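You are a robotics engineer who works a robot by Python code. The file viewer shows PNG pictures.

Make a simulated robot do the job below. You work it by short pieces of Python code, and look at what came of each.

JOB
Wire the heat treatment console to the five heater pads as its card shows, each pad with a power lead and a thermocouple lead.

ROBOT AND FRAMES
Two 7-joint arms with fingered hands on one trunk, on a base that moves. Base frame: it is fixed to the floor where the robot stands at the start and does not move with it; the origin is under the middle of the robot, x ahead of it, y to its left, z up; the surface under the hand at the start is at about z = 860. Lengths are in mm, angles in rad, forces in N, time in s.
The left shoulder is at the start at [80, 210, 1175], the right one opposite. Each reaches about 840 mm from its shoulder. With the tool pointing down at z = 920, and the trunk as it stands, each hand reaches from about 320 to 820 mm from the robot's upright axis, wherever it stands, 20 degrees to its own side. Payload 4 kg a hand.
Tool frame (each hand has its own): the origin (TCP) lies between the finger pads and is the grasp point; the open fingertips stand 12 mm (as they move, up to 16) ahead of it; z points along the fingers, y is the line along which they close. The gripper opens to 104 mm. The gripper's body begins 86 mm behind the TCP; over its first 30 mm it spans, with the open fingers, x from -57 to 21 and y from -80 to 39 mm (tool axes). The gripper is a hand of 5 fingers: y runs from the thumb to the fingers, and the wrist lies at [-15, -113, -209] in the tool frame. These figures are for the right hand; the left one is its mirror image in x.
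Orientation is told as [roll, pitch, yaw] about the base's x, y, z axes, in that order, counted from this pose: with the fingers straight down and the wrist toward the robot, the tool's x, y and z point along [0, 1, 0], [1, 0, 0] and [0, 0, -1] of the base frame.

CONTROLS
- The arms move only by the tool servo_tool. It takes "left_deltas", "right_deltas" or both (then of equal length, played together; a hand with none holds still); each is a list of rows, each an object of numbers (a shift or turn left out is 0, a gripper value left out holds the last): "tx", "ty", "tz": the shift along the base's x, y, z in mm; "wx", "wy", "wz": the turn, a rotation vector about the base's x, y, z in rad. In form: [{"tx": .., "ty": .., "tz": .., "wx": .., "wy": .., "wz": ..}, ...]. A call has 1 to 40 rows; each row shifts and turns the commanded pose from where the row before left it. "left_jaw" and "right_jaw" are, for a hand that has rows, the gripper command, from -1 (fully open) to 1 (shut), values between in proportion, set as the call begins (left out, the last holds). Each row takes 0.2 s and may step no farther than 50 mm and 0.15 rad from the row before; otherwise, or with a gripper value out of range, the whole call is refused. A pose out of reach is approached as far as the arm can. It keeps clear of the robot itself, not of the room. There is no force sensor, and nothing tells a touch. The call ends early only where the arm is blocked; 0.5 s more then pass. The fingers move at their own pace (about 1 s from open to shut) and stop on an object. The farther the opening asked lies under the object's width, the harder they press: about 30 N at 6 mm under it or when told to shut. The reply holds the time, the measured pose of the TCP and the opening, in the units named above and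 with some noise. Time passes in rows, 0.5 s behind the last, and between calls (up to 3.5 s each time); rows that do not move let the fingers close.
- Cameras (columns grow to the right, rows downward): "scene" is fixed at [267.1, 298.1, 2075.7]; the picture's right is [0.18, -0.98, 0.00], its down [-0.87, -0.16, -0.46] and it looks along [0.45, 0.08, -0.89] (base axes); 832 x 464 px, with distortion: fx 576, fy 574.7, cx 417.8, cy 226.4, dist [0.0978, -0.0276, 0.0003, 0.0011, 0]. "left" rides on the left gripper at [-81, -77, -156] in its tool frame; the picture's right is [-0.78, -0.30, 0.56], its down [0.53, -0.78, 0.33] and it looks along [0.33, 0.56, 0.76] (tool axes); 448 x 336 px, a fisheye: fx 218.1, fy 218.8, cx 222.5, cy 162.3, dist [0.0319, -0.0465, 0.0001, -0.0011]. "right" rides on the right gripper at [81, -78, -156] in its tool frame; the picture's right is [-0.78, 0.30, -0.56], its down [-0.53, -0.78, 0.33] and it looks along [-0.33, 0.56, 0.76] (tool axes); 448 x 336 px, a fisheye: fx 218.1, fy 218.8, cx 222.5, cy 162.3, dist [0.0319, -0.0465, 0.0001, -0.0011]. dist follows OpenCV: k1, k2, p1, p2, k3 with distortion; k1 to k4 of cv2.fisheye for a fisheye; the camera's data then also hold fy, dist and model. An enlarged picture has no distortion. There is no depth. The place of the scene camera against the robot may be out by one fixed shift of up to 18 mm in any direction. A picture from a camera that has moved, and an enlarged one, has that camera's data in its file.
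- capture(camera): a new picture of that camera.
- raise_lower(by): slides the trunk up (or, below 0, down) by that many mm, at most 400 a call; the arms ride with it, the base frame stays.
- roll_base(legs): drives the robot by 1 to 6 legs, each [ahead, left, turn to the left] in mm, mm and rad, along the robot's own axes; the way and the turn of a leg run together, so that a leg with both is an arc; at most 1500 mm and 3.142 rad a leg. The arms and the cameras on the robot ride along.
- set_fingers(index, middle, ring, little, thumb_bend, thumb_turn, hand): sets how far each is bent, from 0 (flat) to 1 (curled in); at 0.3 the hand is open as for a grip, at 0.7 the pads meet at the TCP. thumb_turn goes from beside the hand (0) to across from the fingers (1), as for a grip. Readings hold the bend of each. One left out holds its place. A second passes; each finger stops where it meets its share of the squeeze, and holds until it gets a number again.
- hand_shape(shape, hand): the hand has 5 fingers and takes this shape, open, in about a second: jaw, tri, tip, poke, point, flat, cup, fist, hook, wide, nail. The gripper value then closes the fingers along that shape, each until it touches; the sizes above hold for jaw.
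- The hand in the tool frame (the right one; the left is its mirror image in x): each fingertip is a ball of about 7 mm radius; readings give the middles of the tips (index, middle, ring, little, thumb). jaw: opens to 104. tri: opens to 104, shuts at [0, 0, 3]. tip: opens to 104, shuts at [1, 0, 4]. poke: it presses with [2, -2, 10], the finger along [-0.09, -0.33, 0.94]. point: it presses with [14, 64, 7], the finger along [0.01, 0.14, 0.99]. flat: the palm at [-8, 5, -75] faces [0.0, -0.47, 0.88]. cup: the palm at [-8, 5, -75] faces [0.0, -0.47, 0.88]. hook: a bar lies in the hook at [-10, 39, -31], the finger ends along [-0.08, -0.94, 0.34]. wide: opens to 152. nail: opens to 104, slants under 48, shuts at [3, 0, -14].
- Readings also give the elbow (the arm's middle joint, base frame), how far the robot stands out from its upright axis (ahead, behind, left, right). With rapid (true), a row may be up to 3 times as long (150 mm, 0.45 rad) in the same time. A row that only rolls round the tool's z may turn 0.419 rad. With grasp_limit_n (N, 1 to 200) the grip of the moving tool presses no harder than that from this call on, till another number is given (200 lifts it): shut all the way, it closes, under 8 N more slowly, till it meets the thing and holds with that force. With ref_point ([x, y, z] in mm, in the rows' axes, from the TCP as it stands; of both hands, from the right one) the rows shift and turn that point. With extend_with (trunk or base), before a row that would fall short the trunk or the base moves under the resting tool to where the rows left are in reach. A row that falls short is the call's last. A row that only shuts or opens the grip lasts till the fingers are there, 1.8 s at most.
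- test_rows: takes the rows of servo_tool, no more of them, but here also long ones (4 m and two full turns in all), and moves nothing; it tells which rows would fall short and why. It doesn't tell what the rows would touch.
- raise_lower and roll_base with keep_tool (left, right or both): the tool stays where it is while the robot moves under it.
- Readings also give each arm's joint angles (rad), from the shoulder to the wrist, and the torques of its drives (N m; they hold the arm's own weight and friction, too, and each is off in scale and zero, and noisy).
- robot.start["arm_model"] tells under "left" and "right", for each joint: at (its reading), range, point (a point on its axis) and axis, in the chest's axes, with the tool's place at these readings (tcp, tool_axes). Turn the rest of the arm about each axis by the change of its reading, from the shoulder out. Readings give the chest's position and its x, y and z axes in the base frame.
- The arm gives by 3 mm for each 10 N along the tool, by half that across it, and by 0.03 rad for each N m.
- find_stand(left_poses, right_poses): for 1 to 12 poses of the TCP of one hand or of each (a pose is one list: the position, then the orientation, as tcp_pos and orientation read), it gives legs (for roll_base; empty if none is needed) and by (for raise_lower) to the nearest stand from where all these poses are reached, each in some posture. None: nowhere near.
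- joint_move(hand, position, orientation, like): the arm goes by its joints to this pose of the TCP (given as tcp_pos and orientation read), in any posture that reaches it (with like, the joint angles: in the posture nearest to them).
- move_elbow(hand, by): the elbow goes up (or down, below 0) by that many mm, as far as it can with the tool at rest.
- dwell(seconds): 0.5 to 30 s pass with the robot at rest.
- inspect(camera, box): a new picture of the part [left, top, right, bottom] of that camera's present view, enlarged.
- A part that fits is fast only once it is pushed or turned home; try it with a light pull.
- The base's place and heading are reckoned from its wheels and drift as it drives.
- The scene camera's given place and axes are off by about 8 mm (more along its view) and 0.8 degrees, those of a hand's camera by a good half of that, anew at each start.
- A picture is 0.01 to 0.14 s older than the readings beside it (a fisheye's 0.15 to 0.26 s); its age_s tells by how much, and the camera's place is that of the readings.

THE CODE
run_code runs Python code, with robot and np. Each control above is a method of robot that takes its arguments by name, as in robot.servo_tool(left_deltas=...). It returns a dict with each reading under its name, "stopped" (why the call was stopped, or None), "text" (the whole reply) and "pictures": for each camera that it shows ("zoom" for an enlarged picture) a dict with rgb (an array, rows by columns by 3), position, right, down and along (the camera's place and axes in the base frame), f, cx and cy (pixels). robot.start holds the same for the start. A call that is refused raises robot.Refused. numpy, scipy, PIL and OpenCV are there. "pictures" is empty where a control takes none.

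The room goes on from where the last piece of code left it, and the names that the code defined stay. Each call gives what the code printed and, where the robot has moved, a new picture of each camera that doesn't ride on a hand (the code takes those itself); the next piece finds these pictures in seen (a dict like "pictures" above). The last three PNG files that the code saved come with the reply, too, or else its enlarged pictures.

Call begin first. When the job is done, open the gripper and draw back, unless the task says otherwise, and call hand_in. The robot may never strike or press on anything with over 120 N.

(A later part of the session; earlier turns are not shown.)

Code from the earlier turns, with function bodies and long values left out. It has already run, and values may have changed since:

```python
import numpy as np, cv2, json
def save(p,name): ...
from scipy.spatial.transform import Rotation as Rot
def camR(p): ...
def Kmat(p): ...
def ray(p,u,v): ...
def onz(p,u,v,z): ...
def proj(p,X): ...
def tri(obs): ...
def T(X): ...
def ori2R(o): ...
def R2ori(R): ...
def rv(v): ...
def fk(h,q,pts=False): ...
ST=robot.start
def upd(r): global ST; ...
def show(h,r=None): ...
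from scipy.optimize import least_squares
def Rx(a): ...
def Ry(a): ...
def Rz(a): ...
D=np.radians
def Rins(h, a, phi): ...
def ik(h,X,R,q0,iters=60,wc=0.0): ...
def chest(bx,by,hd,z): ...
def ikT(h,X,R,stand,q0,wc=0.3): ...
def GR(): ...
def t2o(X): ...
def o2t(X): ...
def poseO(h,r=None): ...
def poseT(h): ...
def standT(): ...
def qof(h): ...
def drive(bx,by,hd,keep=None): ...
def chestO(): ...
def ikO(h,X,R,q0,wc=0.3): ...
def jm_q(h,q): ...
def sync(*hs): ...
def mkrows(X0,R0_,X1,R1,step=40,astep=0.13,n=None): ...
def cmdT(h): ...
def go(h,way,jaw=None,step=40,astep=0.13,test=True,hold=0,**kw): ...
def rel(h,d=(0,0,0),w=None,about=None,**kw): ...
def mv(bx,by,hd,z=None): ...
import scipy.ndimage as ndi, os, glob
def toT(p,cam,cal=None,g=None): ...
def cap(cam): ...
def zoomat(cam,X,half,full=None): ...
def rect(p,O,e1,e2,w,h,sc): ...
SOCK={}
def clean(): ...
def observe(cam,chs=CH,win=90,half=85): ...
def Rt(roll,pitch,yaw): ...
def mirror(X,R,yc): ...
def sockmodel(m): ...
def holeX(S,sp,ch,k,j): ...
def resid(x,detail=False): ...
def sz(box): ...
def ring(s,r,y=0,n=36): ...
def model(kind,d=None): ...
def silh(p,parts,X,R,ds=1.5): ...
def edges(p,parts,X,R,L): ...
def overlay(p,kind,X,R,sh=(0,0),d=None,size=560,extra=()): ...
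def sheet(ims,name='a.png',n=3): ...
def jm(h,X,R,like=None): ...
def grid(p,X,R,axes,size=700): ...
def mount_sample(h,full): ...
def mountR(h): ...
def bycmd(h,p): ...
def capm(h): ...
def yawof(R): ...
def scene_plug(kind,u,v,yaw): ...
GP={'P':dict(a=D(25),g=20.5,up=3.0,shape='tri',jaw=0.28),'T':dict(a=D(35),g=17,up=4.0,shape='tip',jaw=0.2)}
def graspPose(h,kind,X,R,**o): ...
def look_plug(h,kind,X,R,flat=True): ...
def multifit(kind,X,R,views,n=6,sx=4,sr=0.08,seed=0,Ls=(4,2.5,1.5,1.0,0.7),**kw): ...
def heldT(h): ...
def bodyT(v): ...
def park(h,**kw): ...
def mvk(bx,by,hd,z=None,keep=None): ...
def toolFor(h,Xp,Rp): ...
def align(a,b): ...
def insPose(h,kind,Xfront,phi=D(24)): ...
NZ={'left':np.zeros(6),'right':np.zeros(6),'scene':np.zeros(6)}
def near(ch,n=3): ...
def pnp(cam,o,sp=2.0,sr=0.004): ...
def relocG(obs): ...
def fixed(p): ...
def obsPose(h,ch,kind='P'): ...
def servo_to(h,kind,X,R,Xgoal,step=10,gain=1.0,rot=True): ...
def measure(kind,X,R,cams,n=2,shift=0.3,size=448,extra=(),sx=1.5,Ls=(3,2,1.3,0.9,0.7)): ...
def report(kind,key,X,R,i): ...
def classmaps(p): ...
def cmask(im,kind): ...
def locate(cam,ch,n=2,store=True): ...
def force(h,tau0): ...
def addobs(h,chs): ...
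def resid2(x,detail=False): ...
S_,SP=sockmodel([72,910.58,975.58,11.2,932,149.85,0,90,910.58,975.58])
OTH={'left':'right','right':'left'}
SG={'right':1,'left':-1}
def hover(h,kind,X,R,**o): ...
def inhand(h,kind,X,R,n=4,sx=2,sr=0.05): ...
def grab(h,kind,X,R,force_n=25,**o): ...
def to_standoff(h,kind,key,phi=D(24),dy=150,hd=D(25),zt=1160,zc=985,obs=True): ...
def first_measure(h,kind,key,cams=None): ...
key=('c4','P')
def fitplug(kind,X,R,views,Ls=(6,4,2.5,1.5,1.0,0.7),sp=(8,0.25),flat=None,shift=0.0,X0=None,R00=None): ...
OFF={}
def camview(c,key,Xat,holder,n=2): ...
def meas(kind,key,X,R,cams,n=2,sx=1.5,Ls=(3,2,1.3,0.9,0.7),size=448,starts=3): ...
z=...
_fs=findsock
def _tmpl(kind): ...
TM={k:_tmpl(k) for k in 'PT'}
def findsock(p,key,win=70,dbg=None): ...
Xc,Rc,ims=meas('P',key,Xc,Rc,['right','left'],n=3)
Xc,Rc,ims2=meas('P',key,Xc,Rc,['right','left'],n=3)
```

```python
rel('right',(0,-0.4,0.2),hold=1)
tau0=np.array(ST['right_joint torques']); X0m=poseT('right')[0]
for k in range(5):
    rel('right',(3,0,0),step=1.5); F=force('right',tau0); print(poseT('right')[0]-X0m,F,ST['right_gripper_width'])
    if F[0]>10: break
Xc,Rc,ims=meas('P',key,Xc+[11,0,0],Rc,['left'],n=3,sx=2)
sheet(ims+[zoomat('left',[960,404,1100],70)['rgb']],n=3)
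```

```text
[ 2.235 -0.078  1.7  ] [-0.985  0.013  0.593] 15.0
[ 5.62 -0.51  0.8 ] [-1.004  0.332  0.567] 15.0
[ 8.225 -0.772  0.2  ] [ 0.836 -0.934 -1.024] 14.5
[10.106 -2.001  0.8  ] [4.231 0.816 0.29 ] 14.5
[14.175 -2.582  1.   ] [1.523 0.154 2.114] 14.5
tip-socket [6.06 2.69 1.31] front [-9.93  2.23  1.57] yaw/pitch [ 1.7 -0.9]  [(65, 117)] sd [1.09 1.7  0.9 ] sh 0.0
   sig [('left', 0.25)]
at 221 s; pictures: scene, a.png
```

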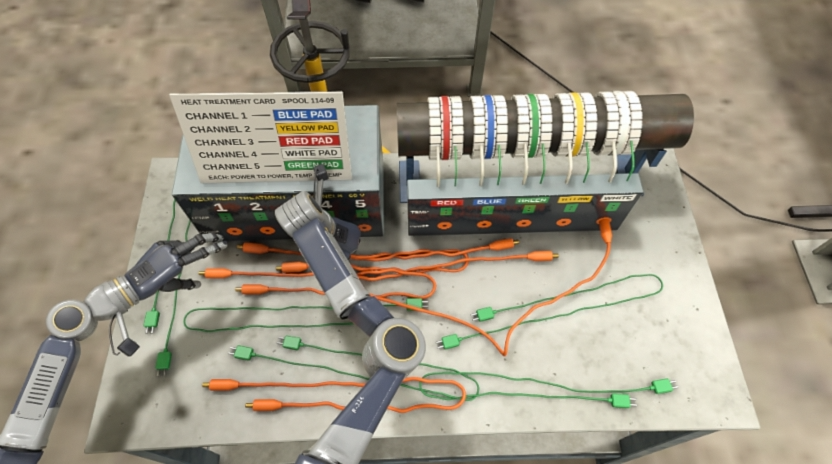

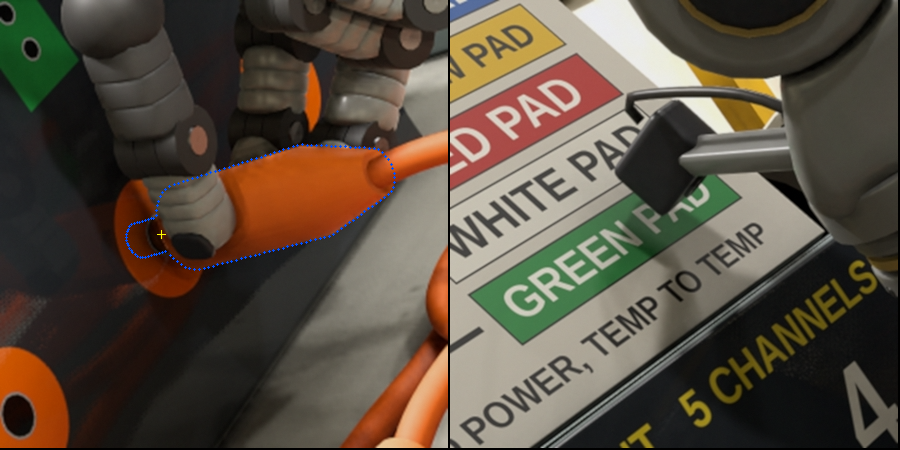

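```python
def regrip(h,kind,a,g,up,phi=D(24),jaw=0.44):
    Xf,Rf=heldT(h); R=Rins(h,a,phi); upv=Rx(SG[h]*phi)@[0,0,1.]
    Xn=Xf-np.array([g,0,0])+upv*up
    rel(h,jaw=jaw,hold=2); print('open',ST[h+'_gripper_width'])
    go(h,[(Xn,R)],step=4,astep=0.05,hold=1); return Xf,Xn,R
Xf,Xn,Rn=regrip('right','P',D(29),23,3.5)
Xc,Rc,ims=meas('P',key,Xc+[1.5,-2,-1],Rc,['left'],n=3,sx=1)
sheet(ims+[zoomat('right',Xc-[15,0,0],50)['rgb'],zoomat('left',[960,404,1100],70)['rgb']],n=3)
```

```text
open 29.9
tip-socket [ 6.36 -0.54 -0.45] front [-9.63 -0.38 -0.19] yaw/pitch [-0.6 -0.9]  [(60, 115)] sd [1.16 1.57 0.88] sh 0.0
   sig [('left', 0.25)]
at 225 s; pictures: scene, a.png
```

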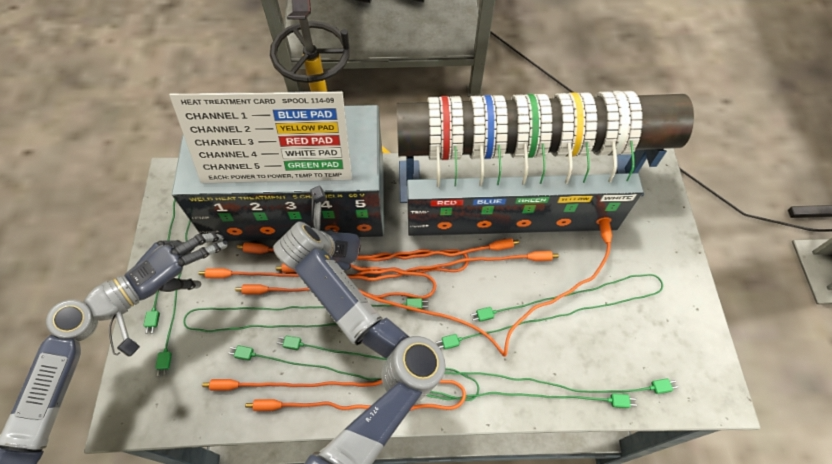

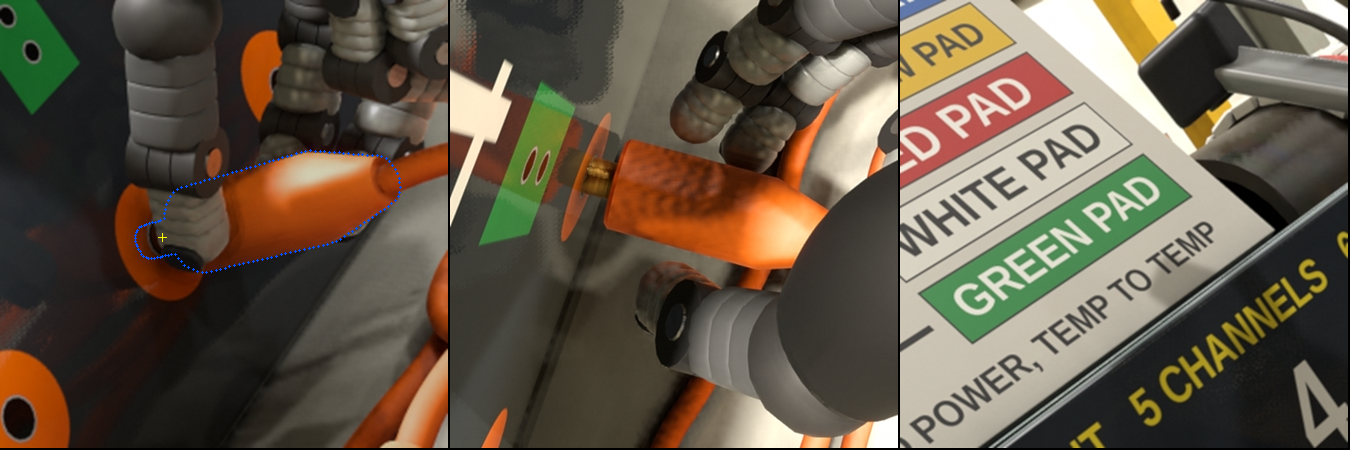

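```python
def push(h,dist,fmax=24,stepd=2.5,tau0=None):
    tau0=np.array(ST[h+'_joint torques']) if tau0 is None else tau0; X0m=poseT(h)[0]; done=0; log=[]
    while done<dist-0.01:
        d=min(stepd,dist-done); rel(h,(d,0,0),step=1.5,test=False); done+=d; F=force(h,tau0); log.append('%.1f:%.1f/%.0fN'%(done,poseT(h)[0][0]-X0m[0],F[0]))
        if F[0]>fmax: break
    print('push',' '.join(log),'F',F.round(1),'w',ST[h+'_gripper_width']); return tau0,done,F
def pulltest(h,tau0):
    log=[]; F=force(h,tau0); tot=0
    for k in range(7):
        d=float(np.clip((F[0]+4.5)/3.0,1.2,5)); rel(h,(-d,0,0),step=2,test=False); tot+=d; F=force(h,tau0); log.append('%.1f/%.0fN'%(tot,F[0]))
        if F[0]<-3.5 or tot>13: break
    print('pull',' '.join(log)); rel(h,(1.5,0,0),test=False)
def release(h,kind='P'):
    rel(h,jaw=0.36 if kind=='P' else 0.26,hold=3,test=False)
    Xt,Rt_=cmdT(h); up=-Rt_[:,2].copy(); up[0]=0; up/=np.linalg.norm(up)
    rel(h,up*22+[-6,0,0],step=8); rel(h,up*30+[-55,0,15],step=20,hold=1)
rel('right',jaw=1.0,hold=3,grasp_limit_n=8); rel('right',jaw=1.0,hold=2,grasp_limit_n=25); print(ST['right_gripper_width'],ST['right_fingertips'])
tau0,dn,F=push('right',16)
Xc,Rc,ims=meas('P',key,SOCK[key]+[-1,0,0],np.eye(3),['left','right'],n=3,sx=1.5)
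sheet(ims)
```

```text
16.1 [[8.8, 13.8, 3.9], [-8.2, 14.9, 3.5], [-24.9, -4.8, -65.5], [-36.3, -6.3, -69.6], [1.3, -16.0, 2.1]]
tracking error right [-5.165 -3.559 -0.788]
tracking error right [-5.757 -3.259 -0.888]
tracking error right [-7.634 -4.623 -1.088]
tracking error right [-8.944 -3.86   0.112]
tracking error right [-10.03   -4.885   0.312]
tracking error right [-9.36  -4.737  0.212]
push 2.5:0.4/7N 5.0:0.4/12N 7.5:2.3/17N 10.0:2.9/19N 12.5:4.1/21N 15.0:5.5/21N 16.0:7.2/23N F [23.   2.8 -2.2] w 15.5
tip-socket [8.65 1.85 0.66] front [-7.3   0.69  0.04] yaw/pitch [4.2 2.2]  [(59, 121), (15, 136)] sd [0.65 0.71 0.49] sh 0.39
   sig [('left', 0.25), ('right', 0.9)]
at 232 s; pictures: scene, a.png
```

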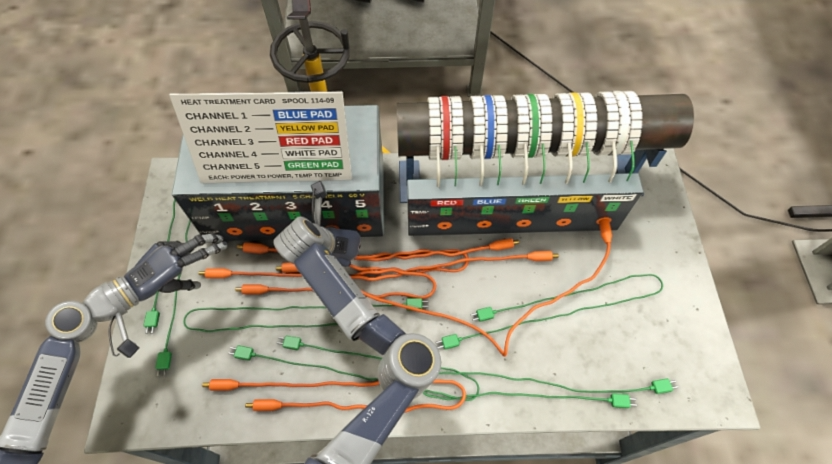

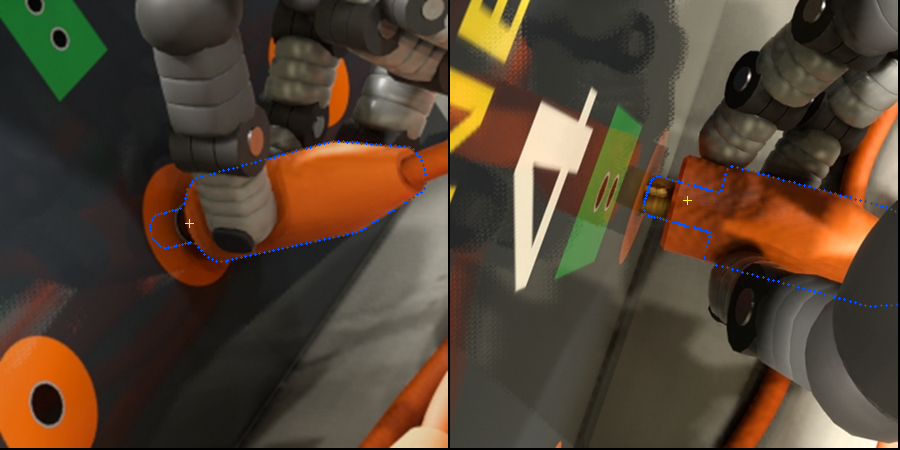

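```python
rel('right',(-8,0,0),step=2); print(force('right',tau0),poseT('right')[0]-cmdT('right')[0])
OFF.pop('right',None)
def camview(c,key,Xat,holder,n=2):
    z=zoomat(c,Xat,{'scene':70}.get(c,48))
    if z is None: return None
    if c=='scene': z['sig']=0.25; return z
    o=[]
    if z['position'][0]<932-13: o=observe(c,near(key[0],n),win=60,half=75)
    if len(o)>=2:
        NZ[c],r=pnp(c,o,sp=2,sr=0.003); v=fixed(z); b=bycmd(c,z); OFF[c]=(v['position']-b['position'],camR(v).T@camR(b)); v['sig']=0.25 if (r<1 and len(o)>2) else 0.5
        return v
    v=z; v['sig']=2.0
    if c in OFF:
        v=bycmd(c,z); Rc=OFF[c][1]@camR(v).T; v.update(position=v['position']+OFF[c][0],right=Rc[:,0],down=Rc[:,1],along=Rc[:,2]); v['sig']=1.2
    return v
Xc,Rc,ims=meas('P',key,SOCK[key]+[-7,0,0],np.eye(3),['left','right'],n=3,sx=1.5)
sheet(ims); print(ST['right_fingertips'])
```

```text
[ 8.223  3.025 -3.78 ] [-3.904 -3.261 -0.488]
tip-socket [8.49 1.51 0.5 ] front [-7.48  0.68  0.06] yaw/pitch [3.  1.6]  [(64, 119), (37, 134)] sd [0.75 0.87 0.53] sh 1.52
   sig [('left', 0.25), ('right', 2.0)]
[[9.4, 14.3, 4.1], [-9.7, 14.9, 4.3], [-25.2, -3.8, -64.8], [-36.7, -5.6, -70.7], [-4.4, -15.4, 2.3]]
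at 233 s; pictures: scene, a.png
```

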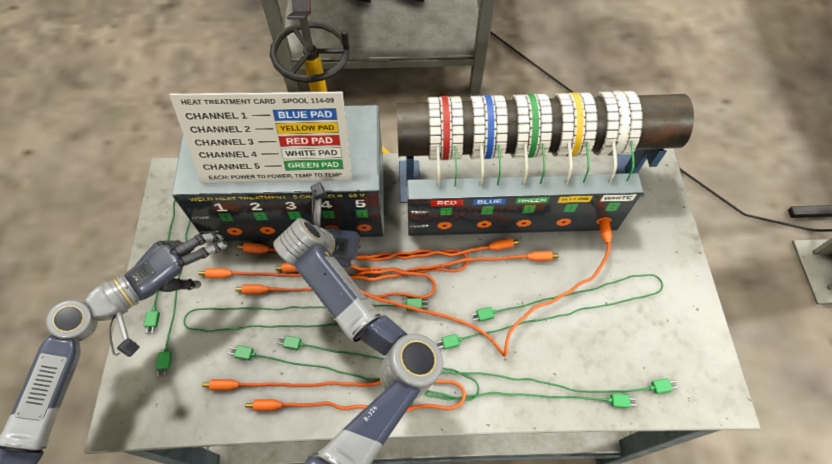

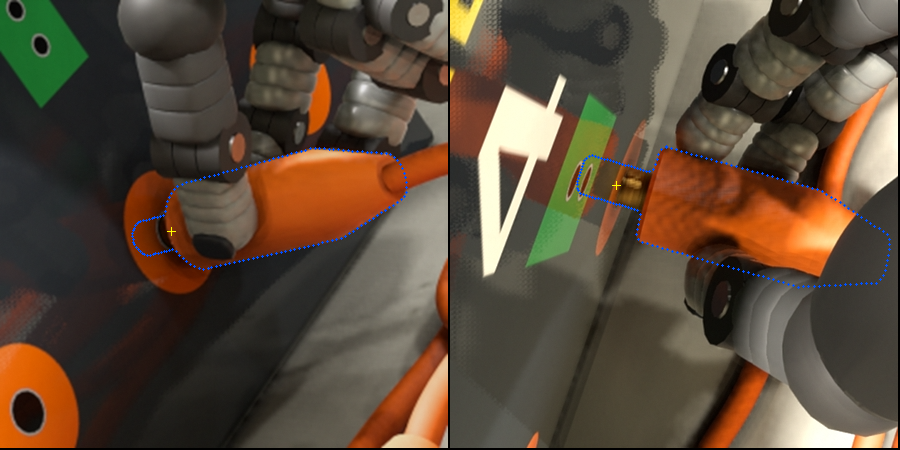

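```python
rel('right',(-2,0,0)); rel('right',jaw=0.42,hold=3); print(ST['right_fingertips'])
Xc,Rc,ims=meas('P',key,SOCK[key]+[-7.5,0,0],np.eye(3),['left','right'],n=3,sx=1.0)
f=capm('right'); z=bycmd('right',zoomat('right',Xc-[12,0,0],50,f)); z['inpanel']=True
X2,R2,i=multifit('P',Xc+(cmdT('right')[0]-poseT('right')[0]),Rc,[z],n=4,sx=1.5,sr=0.01,sp=(3,0.02)); Xt,Rt_=cmdT('right'); print('in tool',Rt_.T@(X2-Xt),Rt_.T@R2[:,0],i['inl'],X2-Xc)
sheet(ims+[overlay(z,'P',X2,R2,size=448)])
```

```text
[[9.3, 22.4, 3.7], [-8.8, 21.8, 4.5], [-25.8, -6.9, -56.7], [-35.5, -7.6, -61.0], [0.4, -23.2, 2.7]]
tip-socket [8.86 0.93 0.21] front [-7.12  0.25 -0.11] yaw/pitch [2.4 1.1]  [(67, 118), (57, 133)] sd [0.54 0.69 0.4 ] sh 1.48
   sig [('left', 0.25), ('right', 2.0)]
in tool [13.71   0.469 10.39 ] [ 0.87  -0.039  0.491] [(62, 135)] [ 0.451  0.625 -0.005]
at 235 s; pictures: scene, a.png
```

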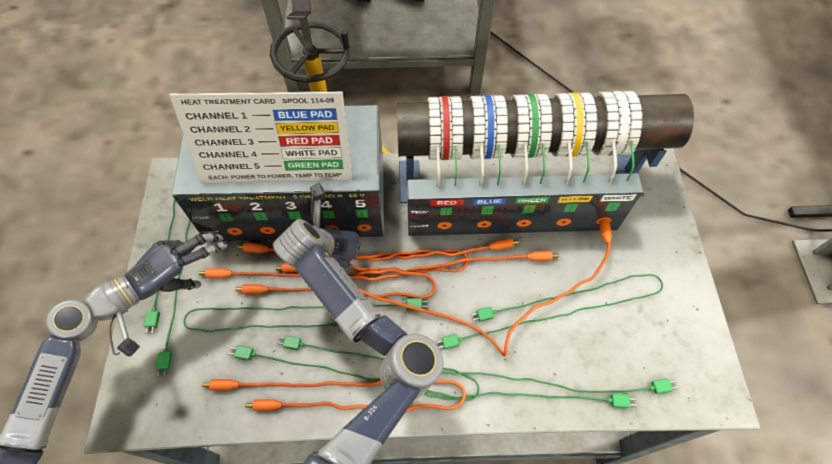

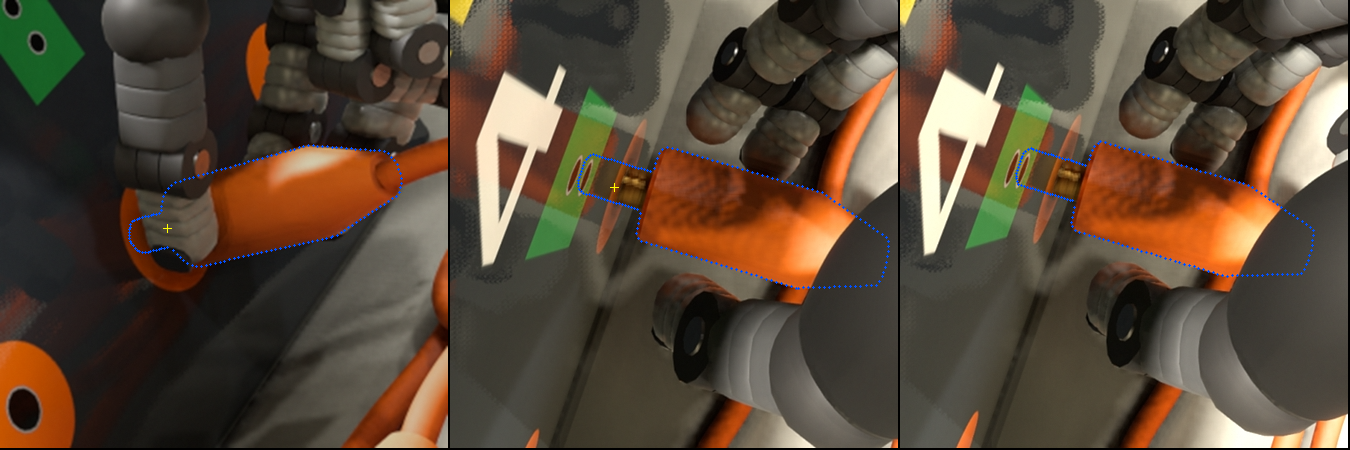

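```python
Rn=Rins('right',D(29),D(24)); upv=Rx(D(24))@[0,0,1.]
go('right',[(X2-R2[:,0]*24+upv*2.8,align(np.array([1,0,0.]),R2[:,0])@Rn)],step=4,hold=1)
tau0=np.array(ST['right_joint torques'])
rel('right',jaw=1.0,hold=3,grasp_limit_n=8); rel('right',jaw=1.0,hold=2,grasp_limit_n=200); print(ST['right_gripper_width'],ST['right_fingertips'],force('right',tau0))
w=Rot.from_matrix(align(R2[:,0],[1,-0.02,-0.005])).as_rotvec(); rel('right',w=w,about=X2+[10,0,0],hold=1); print(force('right',tau0))
_,dn,F=push('right',15,fmax=28,tau0=tau0); print(ST['right_fingertips'])
Xc,Rc,ims=meas('P',key,SOCK[key]+[-3,0,0],np.eye(3),['left','right'],n=3,sx=3,starts=5)
sheet(ims)
```

```text
12.0 [[8.7, 13.5, 3.5], [-4.8, 14.0, 4.1], [-25.5, -4.8, -64.1], [-36.8, -4.6, -69.9], [0.3, -15.8, 3.7]] [ 4.805  0.735 -0.397]
[0.641 2.024 0.831]
tracking error right [-4.407 -5.541 -1.384]
tracking error right [-6.877 -3.33  -0.084]
tracking error right [-6.441 -2.537  0.016]
tracking error right [-7.411 -2.564  1.016]
push 2.5:0.5/7N 5.0:1.1/11N 7.5:3.1/12N 10.0:3.7/14N 12.5:6.6/18N 15.0:8.1/17N F [17.2  0.9 -0. ] w 12.8
[[9.2, 13.5, 4.6], [-16.8, 12.8, 4.3], [-25.5, -4.8, -64.1], [-36.4, -5.2, -71.4], [-5.1, -14.7, 2.0]]
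tip-socket [11.58  0.79 -0.14] front [-4.41  0.19  0.17] yaw/pitch [ 2.1 -1.1]  [(53, 117), (45, 134)] sd [0.75 0.89 0.53] sh 1.07
   sig [('left', 0.25), ('right', 2.0)]
at 244 s; pictures: scene, a.png
```

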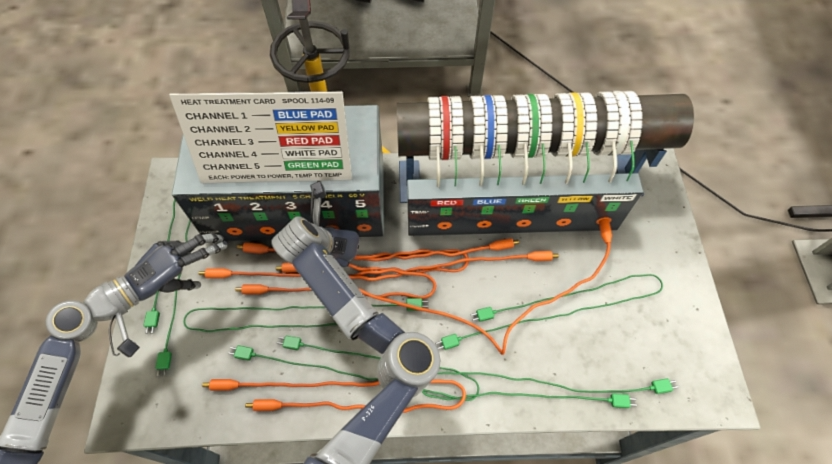

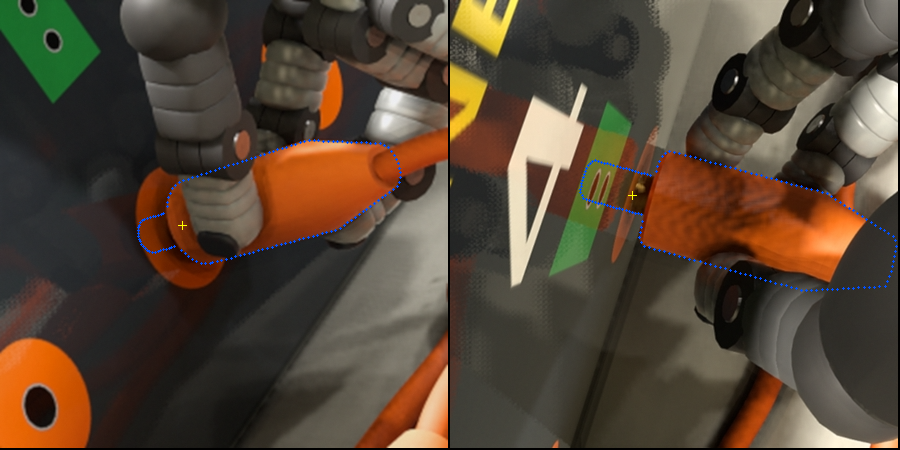

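```python
rel('right',(-7,0,0),step=2); rel('right',jaw=0.42,hold=3)
def recenter(h,key,front,a,g,up,phi=D(24)):
    Xe=SOCK[key]+[front,0,0]+(cmdT(h)[0]-poseT(h)[0])
    f=capm(h); z=bycmd(h,zoomat(h,Xe-[12,0,0],50,f)); z['inpanel']=True
    X2,R2,i=multifit('P',Xe,np.eye(3),[z],n=6,sx=2,sr=0.015,sp=(2,0.03)); print('plug',X2-Xe,R2[:,0],i['inl'])
    upv=Rx(SG[h]*phi)@[0,0,1.]
    go(h,[(X2-np.array([g,0,0])+upv*up,Rins(h,a,phi))],step=4,astep=0.05,hold=1); return X2,R2,overlay(z,'P',X2,R2,size=448)
X2,R2,im=recenter('right',key,-4.4,D(21),24,2.8)
tau0=np.array(ST['right_joint torques'])
rel('right',jaw=1.0,hold=3,grasp_limit_n=8); rel('right',jaw=1.0,hold=2,grasp_limit_n=25); print(ST['right_gripper_width'],ST['right_fingertips'],force('right',tau0))
_,dn,F=push('right',12,fmax=22,tau0=tau0); print(ST['right_fingertips'])
Xc,Rc,ims=meas('P',key,SOCK[key]+[-1,0,0],np.eye(3),['left'],n=3,sx=1.5,starts=4)
sheet([im]+ims+[zoomat('right',Xc-[10,0,0],50)['rgb'],zoomat('left',[960,404,1100],70)['rgb']],n=2)
```

```text
plug [ 0.663 -2.063 -0.142] [ 1.     0.019 -0.016] [(63, 134)]
14.7 [[8.6, 14.1, 4.0], [-9.3, 16.1, 4.3], [-24.9, -5.6, -64.8], [-36.8, -4.9, -69.5], [0.4, -15.8, 2.2]] [ 0.532 -0.541  2.328]
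tracking error right [-7.057 -1.618 -0.679]
tracking error right [-7.777 -1.904 -1.179]
tracking error right [-8.812 -1.705 -0.279]
push 2.5:0.5/4N 5.0:1.4/10N 7.5:0.8/15N 10.0:2.6/19N 12.0:3.5/21N F [20.6  2.8  2. ] w 15.1
[[8.6, 14.1, 4.0], [-9.3, 16.1, 4.3], [-24.4, -4.0, -64.3], [-36.8, -4.9, -69.5], [-3.7, -16.1, 2.5]]
tip-socket [9.19 3.78 1.9 ] front [-6.81  3.54  2.07] yaw/pitch [ 0.9 -0.6]  [(56, 115)] sd [1.23 1.18 0.71] sh 0.0
   sig [('left', 0.25)]
at 253 s; pictures: scene, a.png
```

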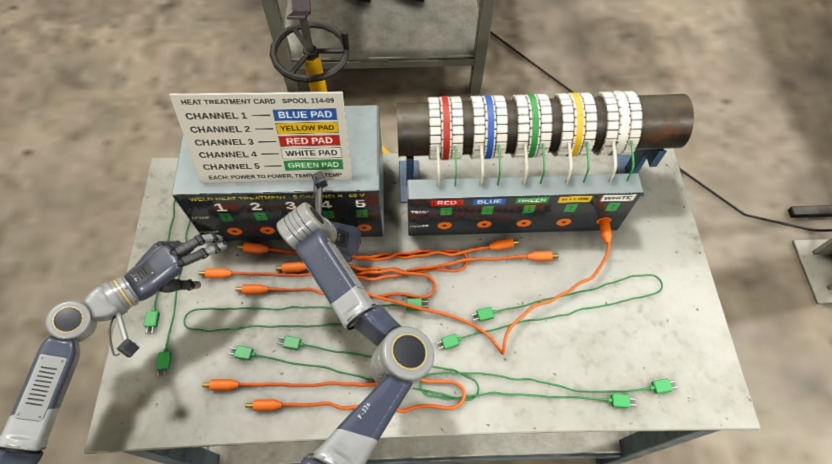

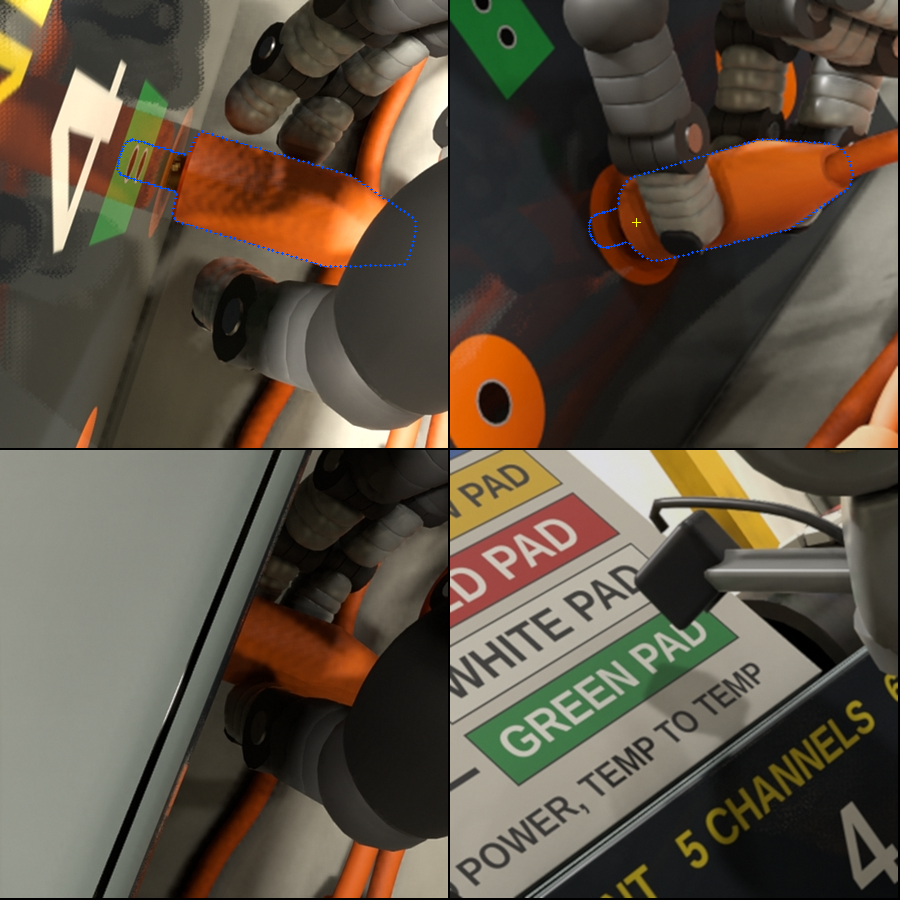

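```python
X0m=poseT('right')[0]
for d in [(1.5,1.2,0),(1,-2.4,0),(1,1.2,1.2),(1,0,-2.4),(1,0,1.2)]:
    rel('right',d,test=False); F=force('right',tau0); print(d,poseT('right')[0]-X0m,F,ST['right_gripper_width'],ST['right_fingertips'][4])
    if F[0]>30: break
def depth(key,cams,kind='P',x0=-1.5):
    """fit with the plug held on the socket axis"""
    R=np.eye(3) if kind=='P' else np.array([[1,0,0],[0,0,1],[0,-1,0.]]).T
    vs=[v for v in (camview(c,key,SOCK[key]-[15,0,0],None,3) for c in cams) if v is not None]; best=None
    for v in vs: v['inpanel']=True
    for dx in (0,-3,-6,-9):
        X0=SOCK[key]+[dx,0,0]; X,Rr,i=fitplug(kind,X0,R,vs,Ls=(2.5,1.5,1,0.7),sp=(np.array([5,0.3,0.3]),0.03))
        sc=sum(a/max(b,1) for a,b in i['inl'])
        if best is None or sc>best[0]: best=(sc,X,Rr,i)
    _,X,Rr,i=best; report(kind,key,X,Rr,i)
    return X[0]-SOCK[key][0],[overlay(v,kind,X,Rr,sh,size=448) for v,sh in zip(vs,i['sh'])]
dp,ims=depth(key,['left']); sheet(ims)
```

```text
tracking error right [-7.696 -3.578 -1.179]
(1.5, 1.2, 0) [ 2.617 -0.673 -0.9  ] [18.116  3.294  2.132] 15.0 [-3.6, -15.1, 2.0]
tracking error right [-8.369 -1.557 -1.379]
(1, -2.4, 0) [ 2.943 -1.052 -1.1  ] [17.481 -0.353  0.956] 15.1 [-4.2, -15.5, 1.5]
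tracking error right [-8.582 -1.495 -1.479]
(1, 1.2, 1.2) [3.73  0.209 0.   ] [20.954  2.068  2.166] 15.1 [-5.1, -15.7, 2.2]
tracking error right [-9.42  -1.224 -0.079]
(1, 0, -2.4) [ 3.892  0.481 -1.   ] [21.71  -0.719 -1.545] 15.1 [-5.1, -15.7, 2.2]
tracking error right [-10.225  -1.266  -1.279]
(1, 0, 1.2) [ 4.088  0.438 -1.   ] [22.185  1.195  0.533] 15.1 [-5.1, -15.7, 2.2]
tip-socket [15.1   0.47  0.11] front [-0.9   0.12  0.06] yaw/pitch [1.3 0.2]  [(58, 115)] sd [0.52 0.28 0.23] sh 0.09
at 255 s; pictures: scene, a.png
```

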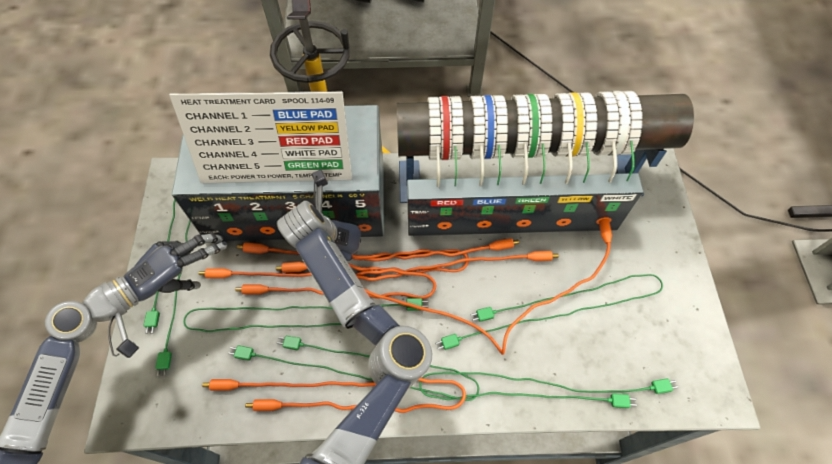

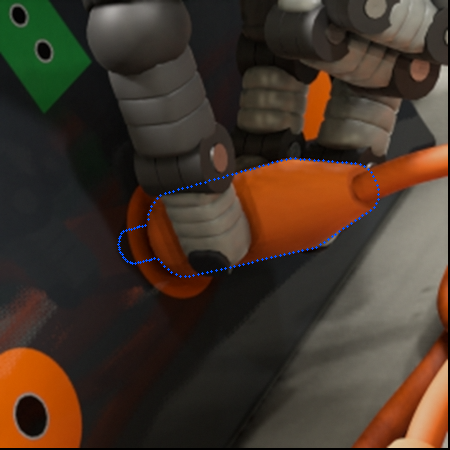

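```python
pulltest('right',tau0); release('right')
rel('right',(-20,-60,20))
dp,ims=depth(key,['left','scene','right']); sheet(ims)
```

```text
pull 5.0/14N 10.0/3N 12.6/-1N 13.8/-6N
tip-socket [15.73  0.46  0.28] front [-0.26  0.02  0.2 ] yaw/pitch [1.6 0.3]  [(62, 117), (0, 119), (65, 133)] sd [0.29 0.22 0.21] sh 0.36
at 264 s; pictures: scene, a.png
```

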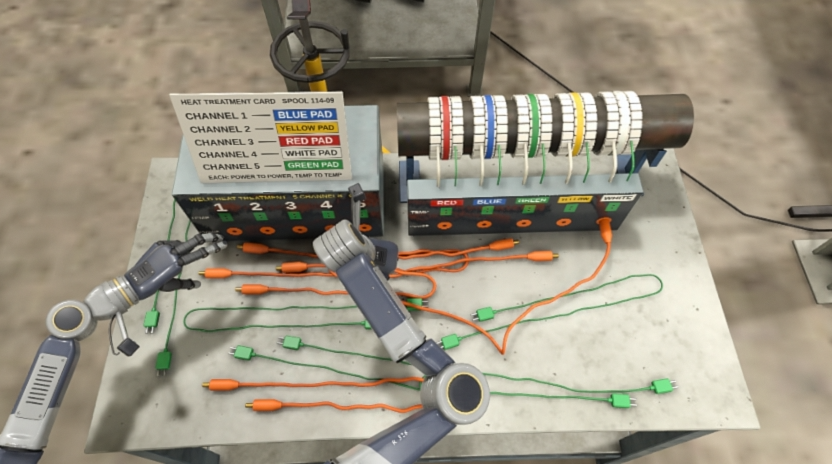

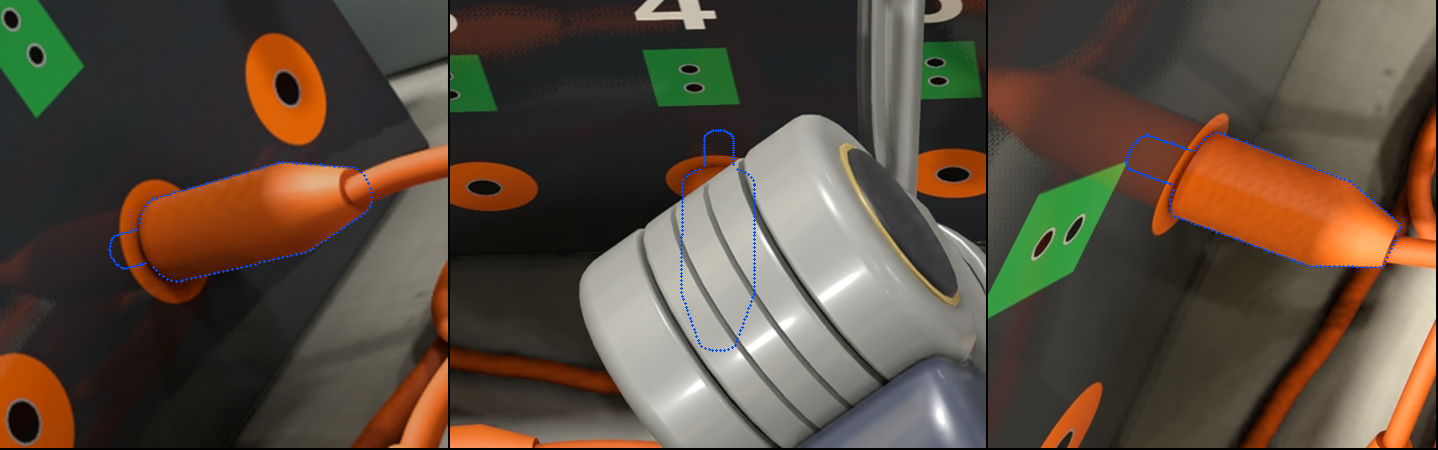

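```python
def parkboth():
    for h in ('left','right'):
        X,R=cmdT(h)
        if X[2]<1030 or X[0]>830: go(h,[([min(X[0],800),X[1],max(X[2],1040)],None)])
        park(h)
parkboth()
ims=[]; PL={}
for nm,kind,u,v,yw in [('O4a','P',255,247,85),('O4b','P',293,268,92),('O5a','P',216,273,90),('O5b','P',252,289,90),('O3a','P',503,244,-80),('O3b','P',543,256,-90),('O1a','P',222,385,90),('O1b','P',265,405,90)]:
    X,R,im=scene_plug(kind,u,v,yw); PL[nm]=(X,R); ims.append(cv2.resize(im,None,fx=0.7,fy=0.7))
sheet(ims,'a.png',n=4); save(sz([190,200,580,340]),'b.png')
```

```text
scene plug [911.422 606.548 871.598] 81.61813733362027 [(116, 129)]
scene plug [856.581 516.82  871.601] 92.21166244791564 [(17, 132)]
scene plug [849.798 682.26  871.551] 87.92126204021241 [(125, 131)]
scene plug [808.378 598.668 871.579] 87.98454834640451 [(95, 130)]
scene plug [902.558  -6.569 871.59 ] -80.50179587453913 [(111, 128)]
scene plug [866.964 -91.158 871.562] -89.87893535987419 [(124, 129)]
scene plug [604.866 638.745 871.574] 87.83977997486124 [(124, 130)]
scene plug [561.149 549.198 871.545] 88.19682995560038 [(121, 132)]
at 275 s; pictures: scene, a.png, b.png
```

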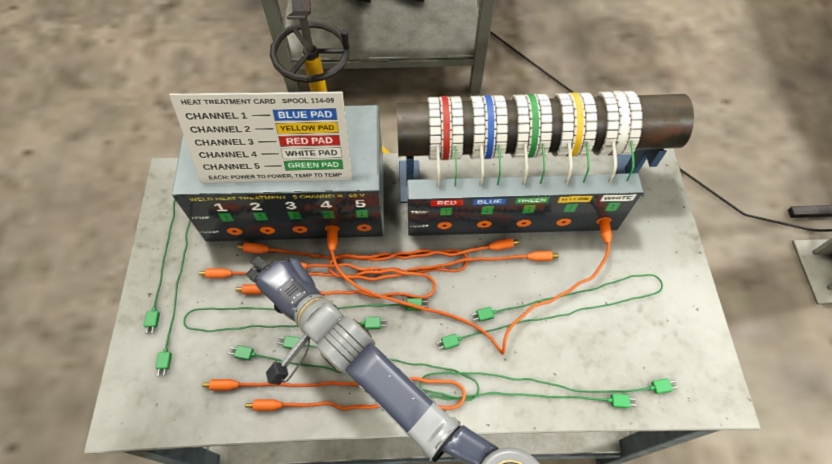

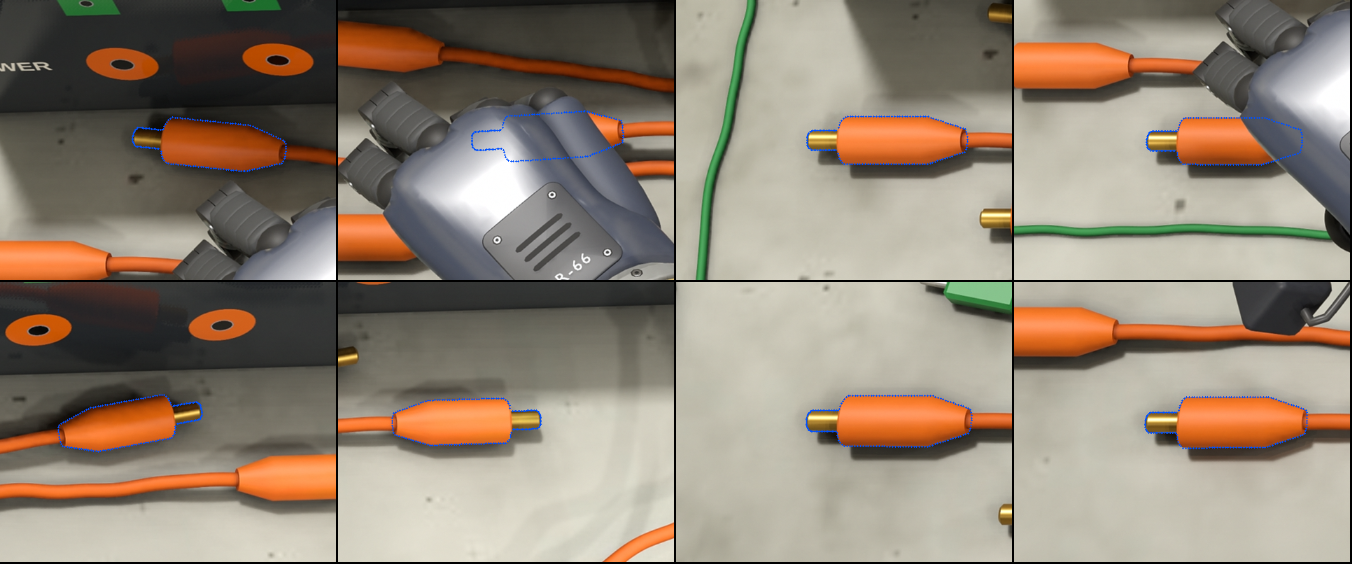

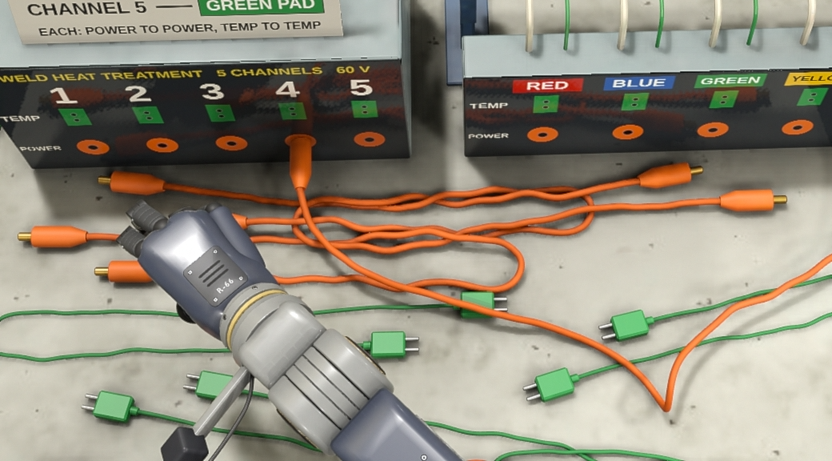

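```python
def park(h,**kw):
    s=1 if h=='left' else -1
    go(h,[(bodyT([400,s*330,-80]),Rz(standT()[2])@Rt(0,-0.7,-s*0.4))],**kw)
GP['P'].update(a=D(19.5),g=25,up=1.0,jaw=0.38)
def stand_for(h,X,hd=D(25),dy=150):
    mvk(min(160,X[0]-470),X[1]+SG[h]*dy,SG[h]*hd,1160)
park('right'); park('left')
Xp,Rp=PL['O5a']; stand_for('right',Xp)
Xp,Rp,im1=hover('right','P',Xp,Rp); show('right')
im2=grab('right','P',Xp,Rp); sheet([im1,im2])
```

```text
stand [ 167.276  830.035    0.43  1160.2  ]
hover [ 3.34  -1.292  0.25 ] -0.1 [(106, 135)]
hover2 [-0.131 -0.18  -0.009] [(104, 134)]
right tcp [697.2, 800.6, 900.3] ori [0.334, -0.002, 0.178] w 31.9 q [1.3, 0.963, -1.054, 1.454, 0.915, -1.197, 0.443]
down [-0.395 -2.57   1.782] [-0.821 -0.391 -3.02 ]
w 17.7 [-0.228 -0.866  2.082]
tips [[7.4, 13.0, 3.6], [-9.0, 13.6, 3.6], [-0.5, -16.6, 2.6]]
in hand [21.5 -1.9 11. ] dir [ 0.957 -0.03   0.287] tilt 16.7 moved [-1.9 -0.9 -0.2] [(99, 134)] w 14.4
at 291 s; pictures: scene, a.png
```

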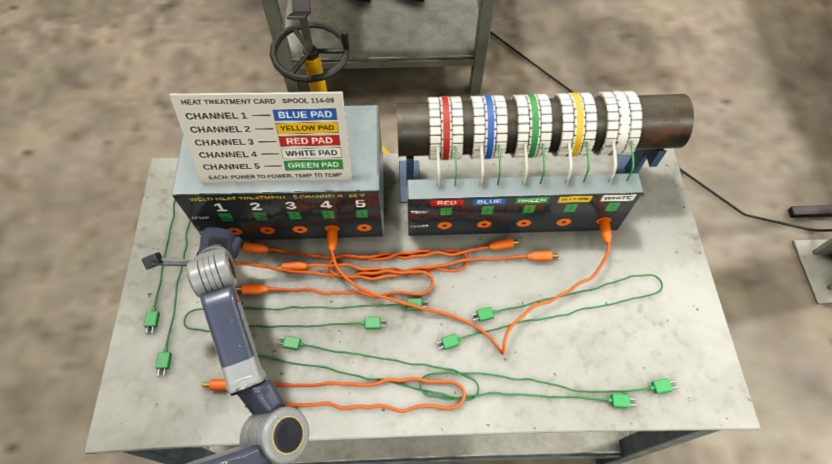

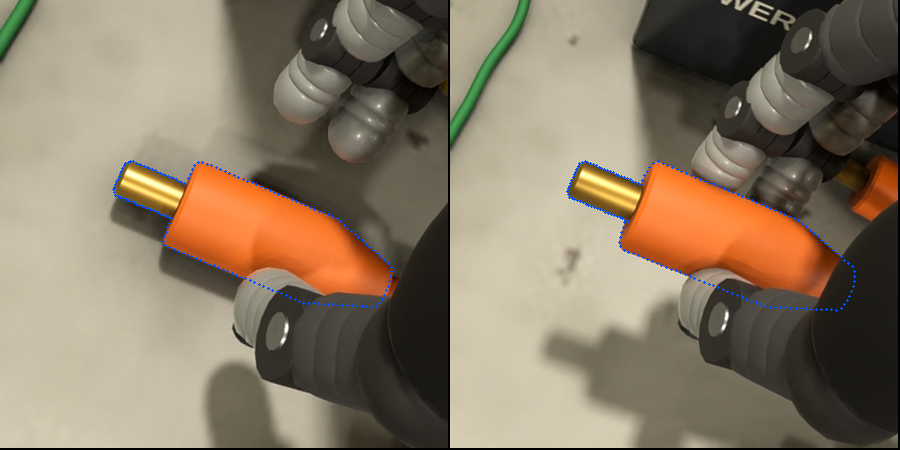

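```python
def first_measure(h,kind,key):
    o=OTH[h]; capm(o); OFF.clear()
    ol=observe(o,near(key[0],3),win=90)
    if len(ol)<3: raise RuntimeError('observer sees too few holes')
    relocG([(o,ol)])
    inhand(h,kind,*heldT(h),n=2)
    return meas(kind,key,*heldT(h),[h,o,'scene'],n=3,sx=2,Ls=(4,2.5,1.5,1,0.7))
def lineup(h,kind,key,X,R,cams=None):
    o=OTH[h]; lp=16 if kind=='P' else 14; cams=cams or [h,o,'scene']
    X,R=servo_to(h,kind,X,R,SOCK[key]+[-lp-42,0,2],step=15); X,R,ims=meas(kind,key,X,R,cams,n=3)
    X,R=servo_to(h,kind,X,R,SOCK[key]+[-lp-4,0,0],step=10); X,R,ims=meas(kind,key,X,R,cams,n=3)
    c=cap(h)['position']; print('camera at full depth X %.0f z %.0f'%(c[0]+SOCK[key][0]-X[0],c[2]))
    return X,R,ims
key=('c1','P'); to_standoff('right','P',key)
Xc,Rc,ims0=first_measure('right','P',key)
Xc,Rc,ims=lineup('right','P',key,Xc,Rc); sheet(ims0+ims)
```

```text
stand [ 161.233  772.807    0.429 1158.9  ]
right tcp [664.0, 755.0, 950.7] ori [0.275, 0.419, -1.392] w 13.3 q [0.962, 1.155, -0.979, 1.47, 0.668, -2.016, 2.26]
reloc [-0.003 -0.831  0.583] [8] cost 0.7
in hand [21.  -2.7 11.4] dir [ 0.953 -0.055  0.297] tilt 17.3 moved [-0.4  0.9 -0.2] [(97, 134)] w 12.7
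tip-socket [-80.82   2.95  36.66] front [-96.81   2.43  36.46] yaw/pitch [1.9 0.7]  [(96, 132), (84, 137), (7, 123)] sd [0.18 0.2  0.25] sh 0.23
   sig [('right', 0.25), ('left', 0.25), ('scene', 0.25)]
tip-socket [-41.69  -0.96   1.43] front [-57.68  -0.71   1.89] yaw/pitch [-0.9 -1.7]  [(92, 133), (87, 124), (0, 122)] sd [0.2  0.22 0.27] sh 0.2
   sig [('right', 0.25), ('left', 0.25), ('scene', 0.25)]
tip-socket [-3.96  1.09 -1.55] front [-19.96   1.14  -1.07] yaw/pitch [-0.2 -1.7]  [(73, 135), (43, 117), (0, 120)] sd [0.65 0.73 0.56] sh 1.22
   sig [('right', 1.2), ('left', 0.5), ('scene', 0.25)]
camera at full depth X 947 z 1102
at 305 s; pictures: scene, a.png
```

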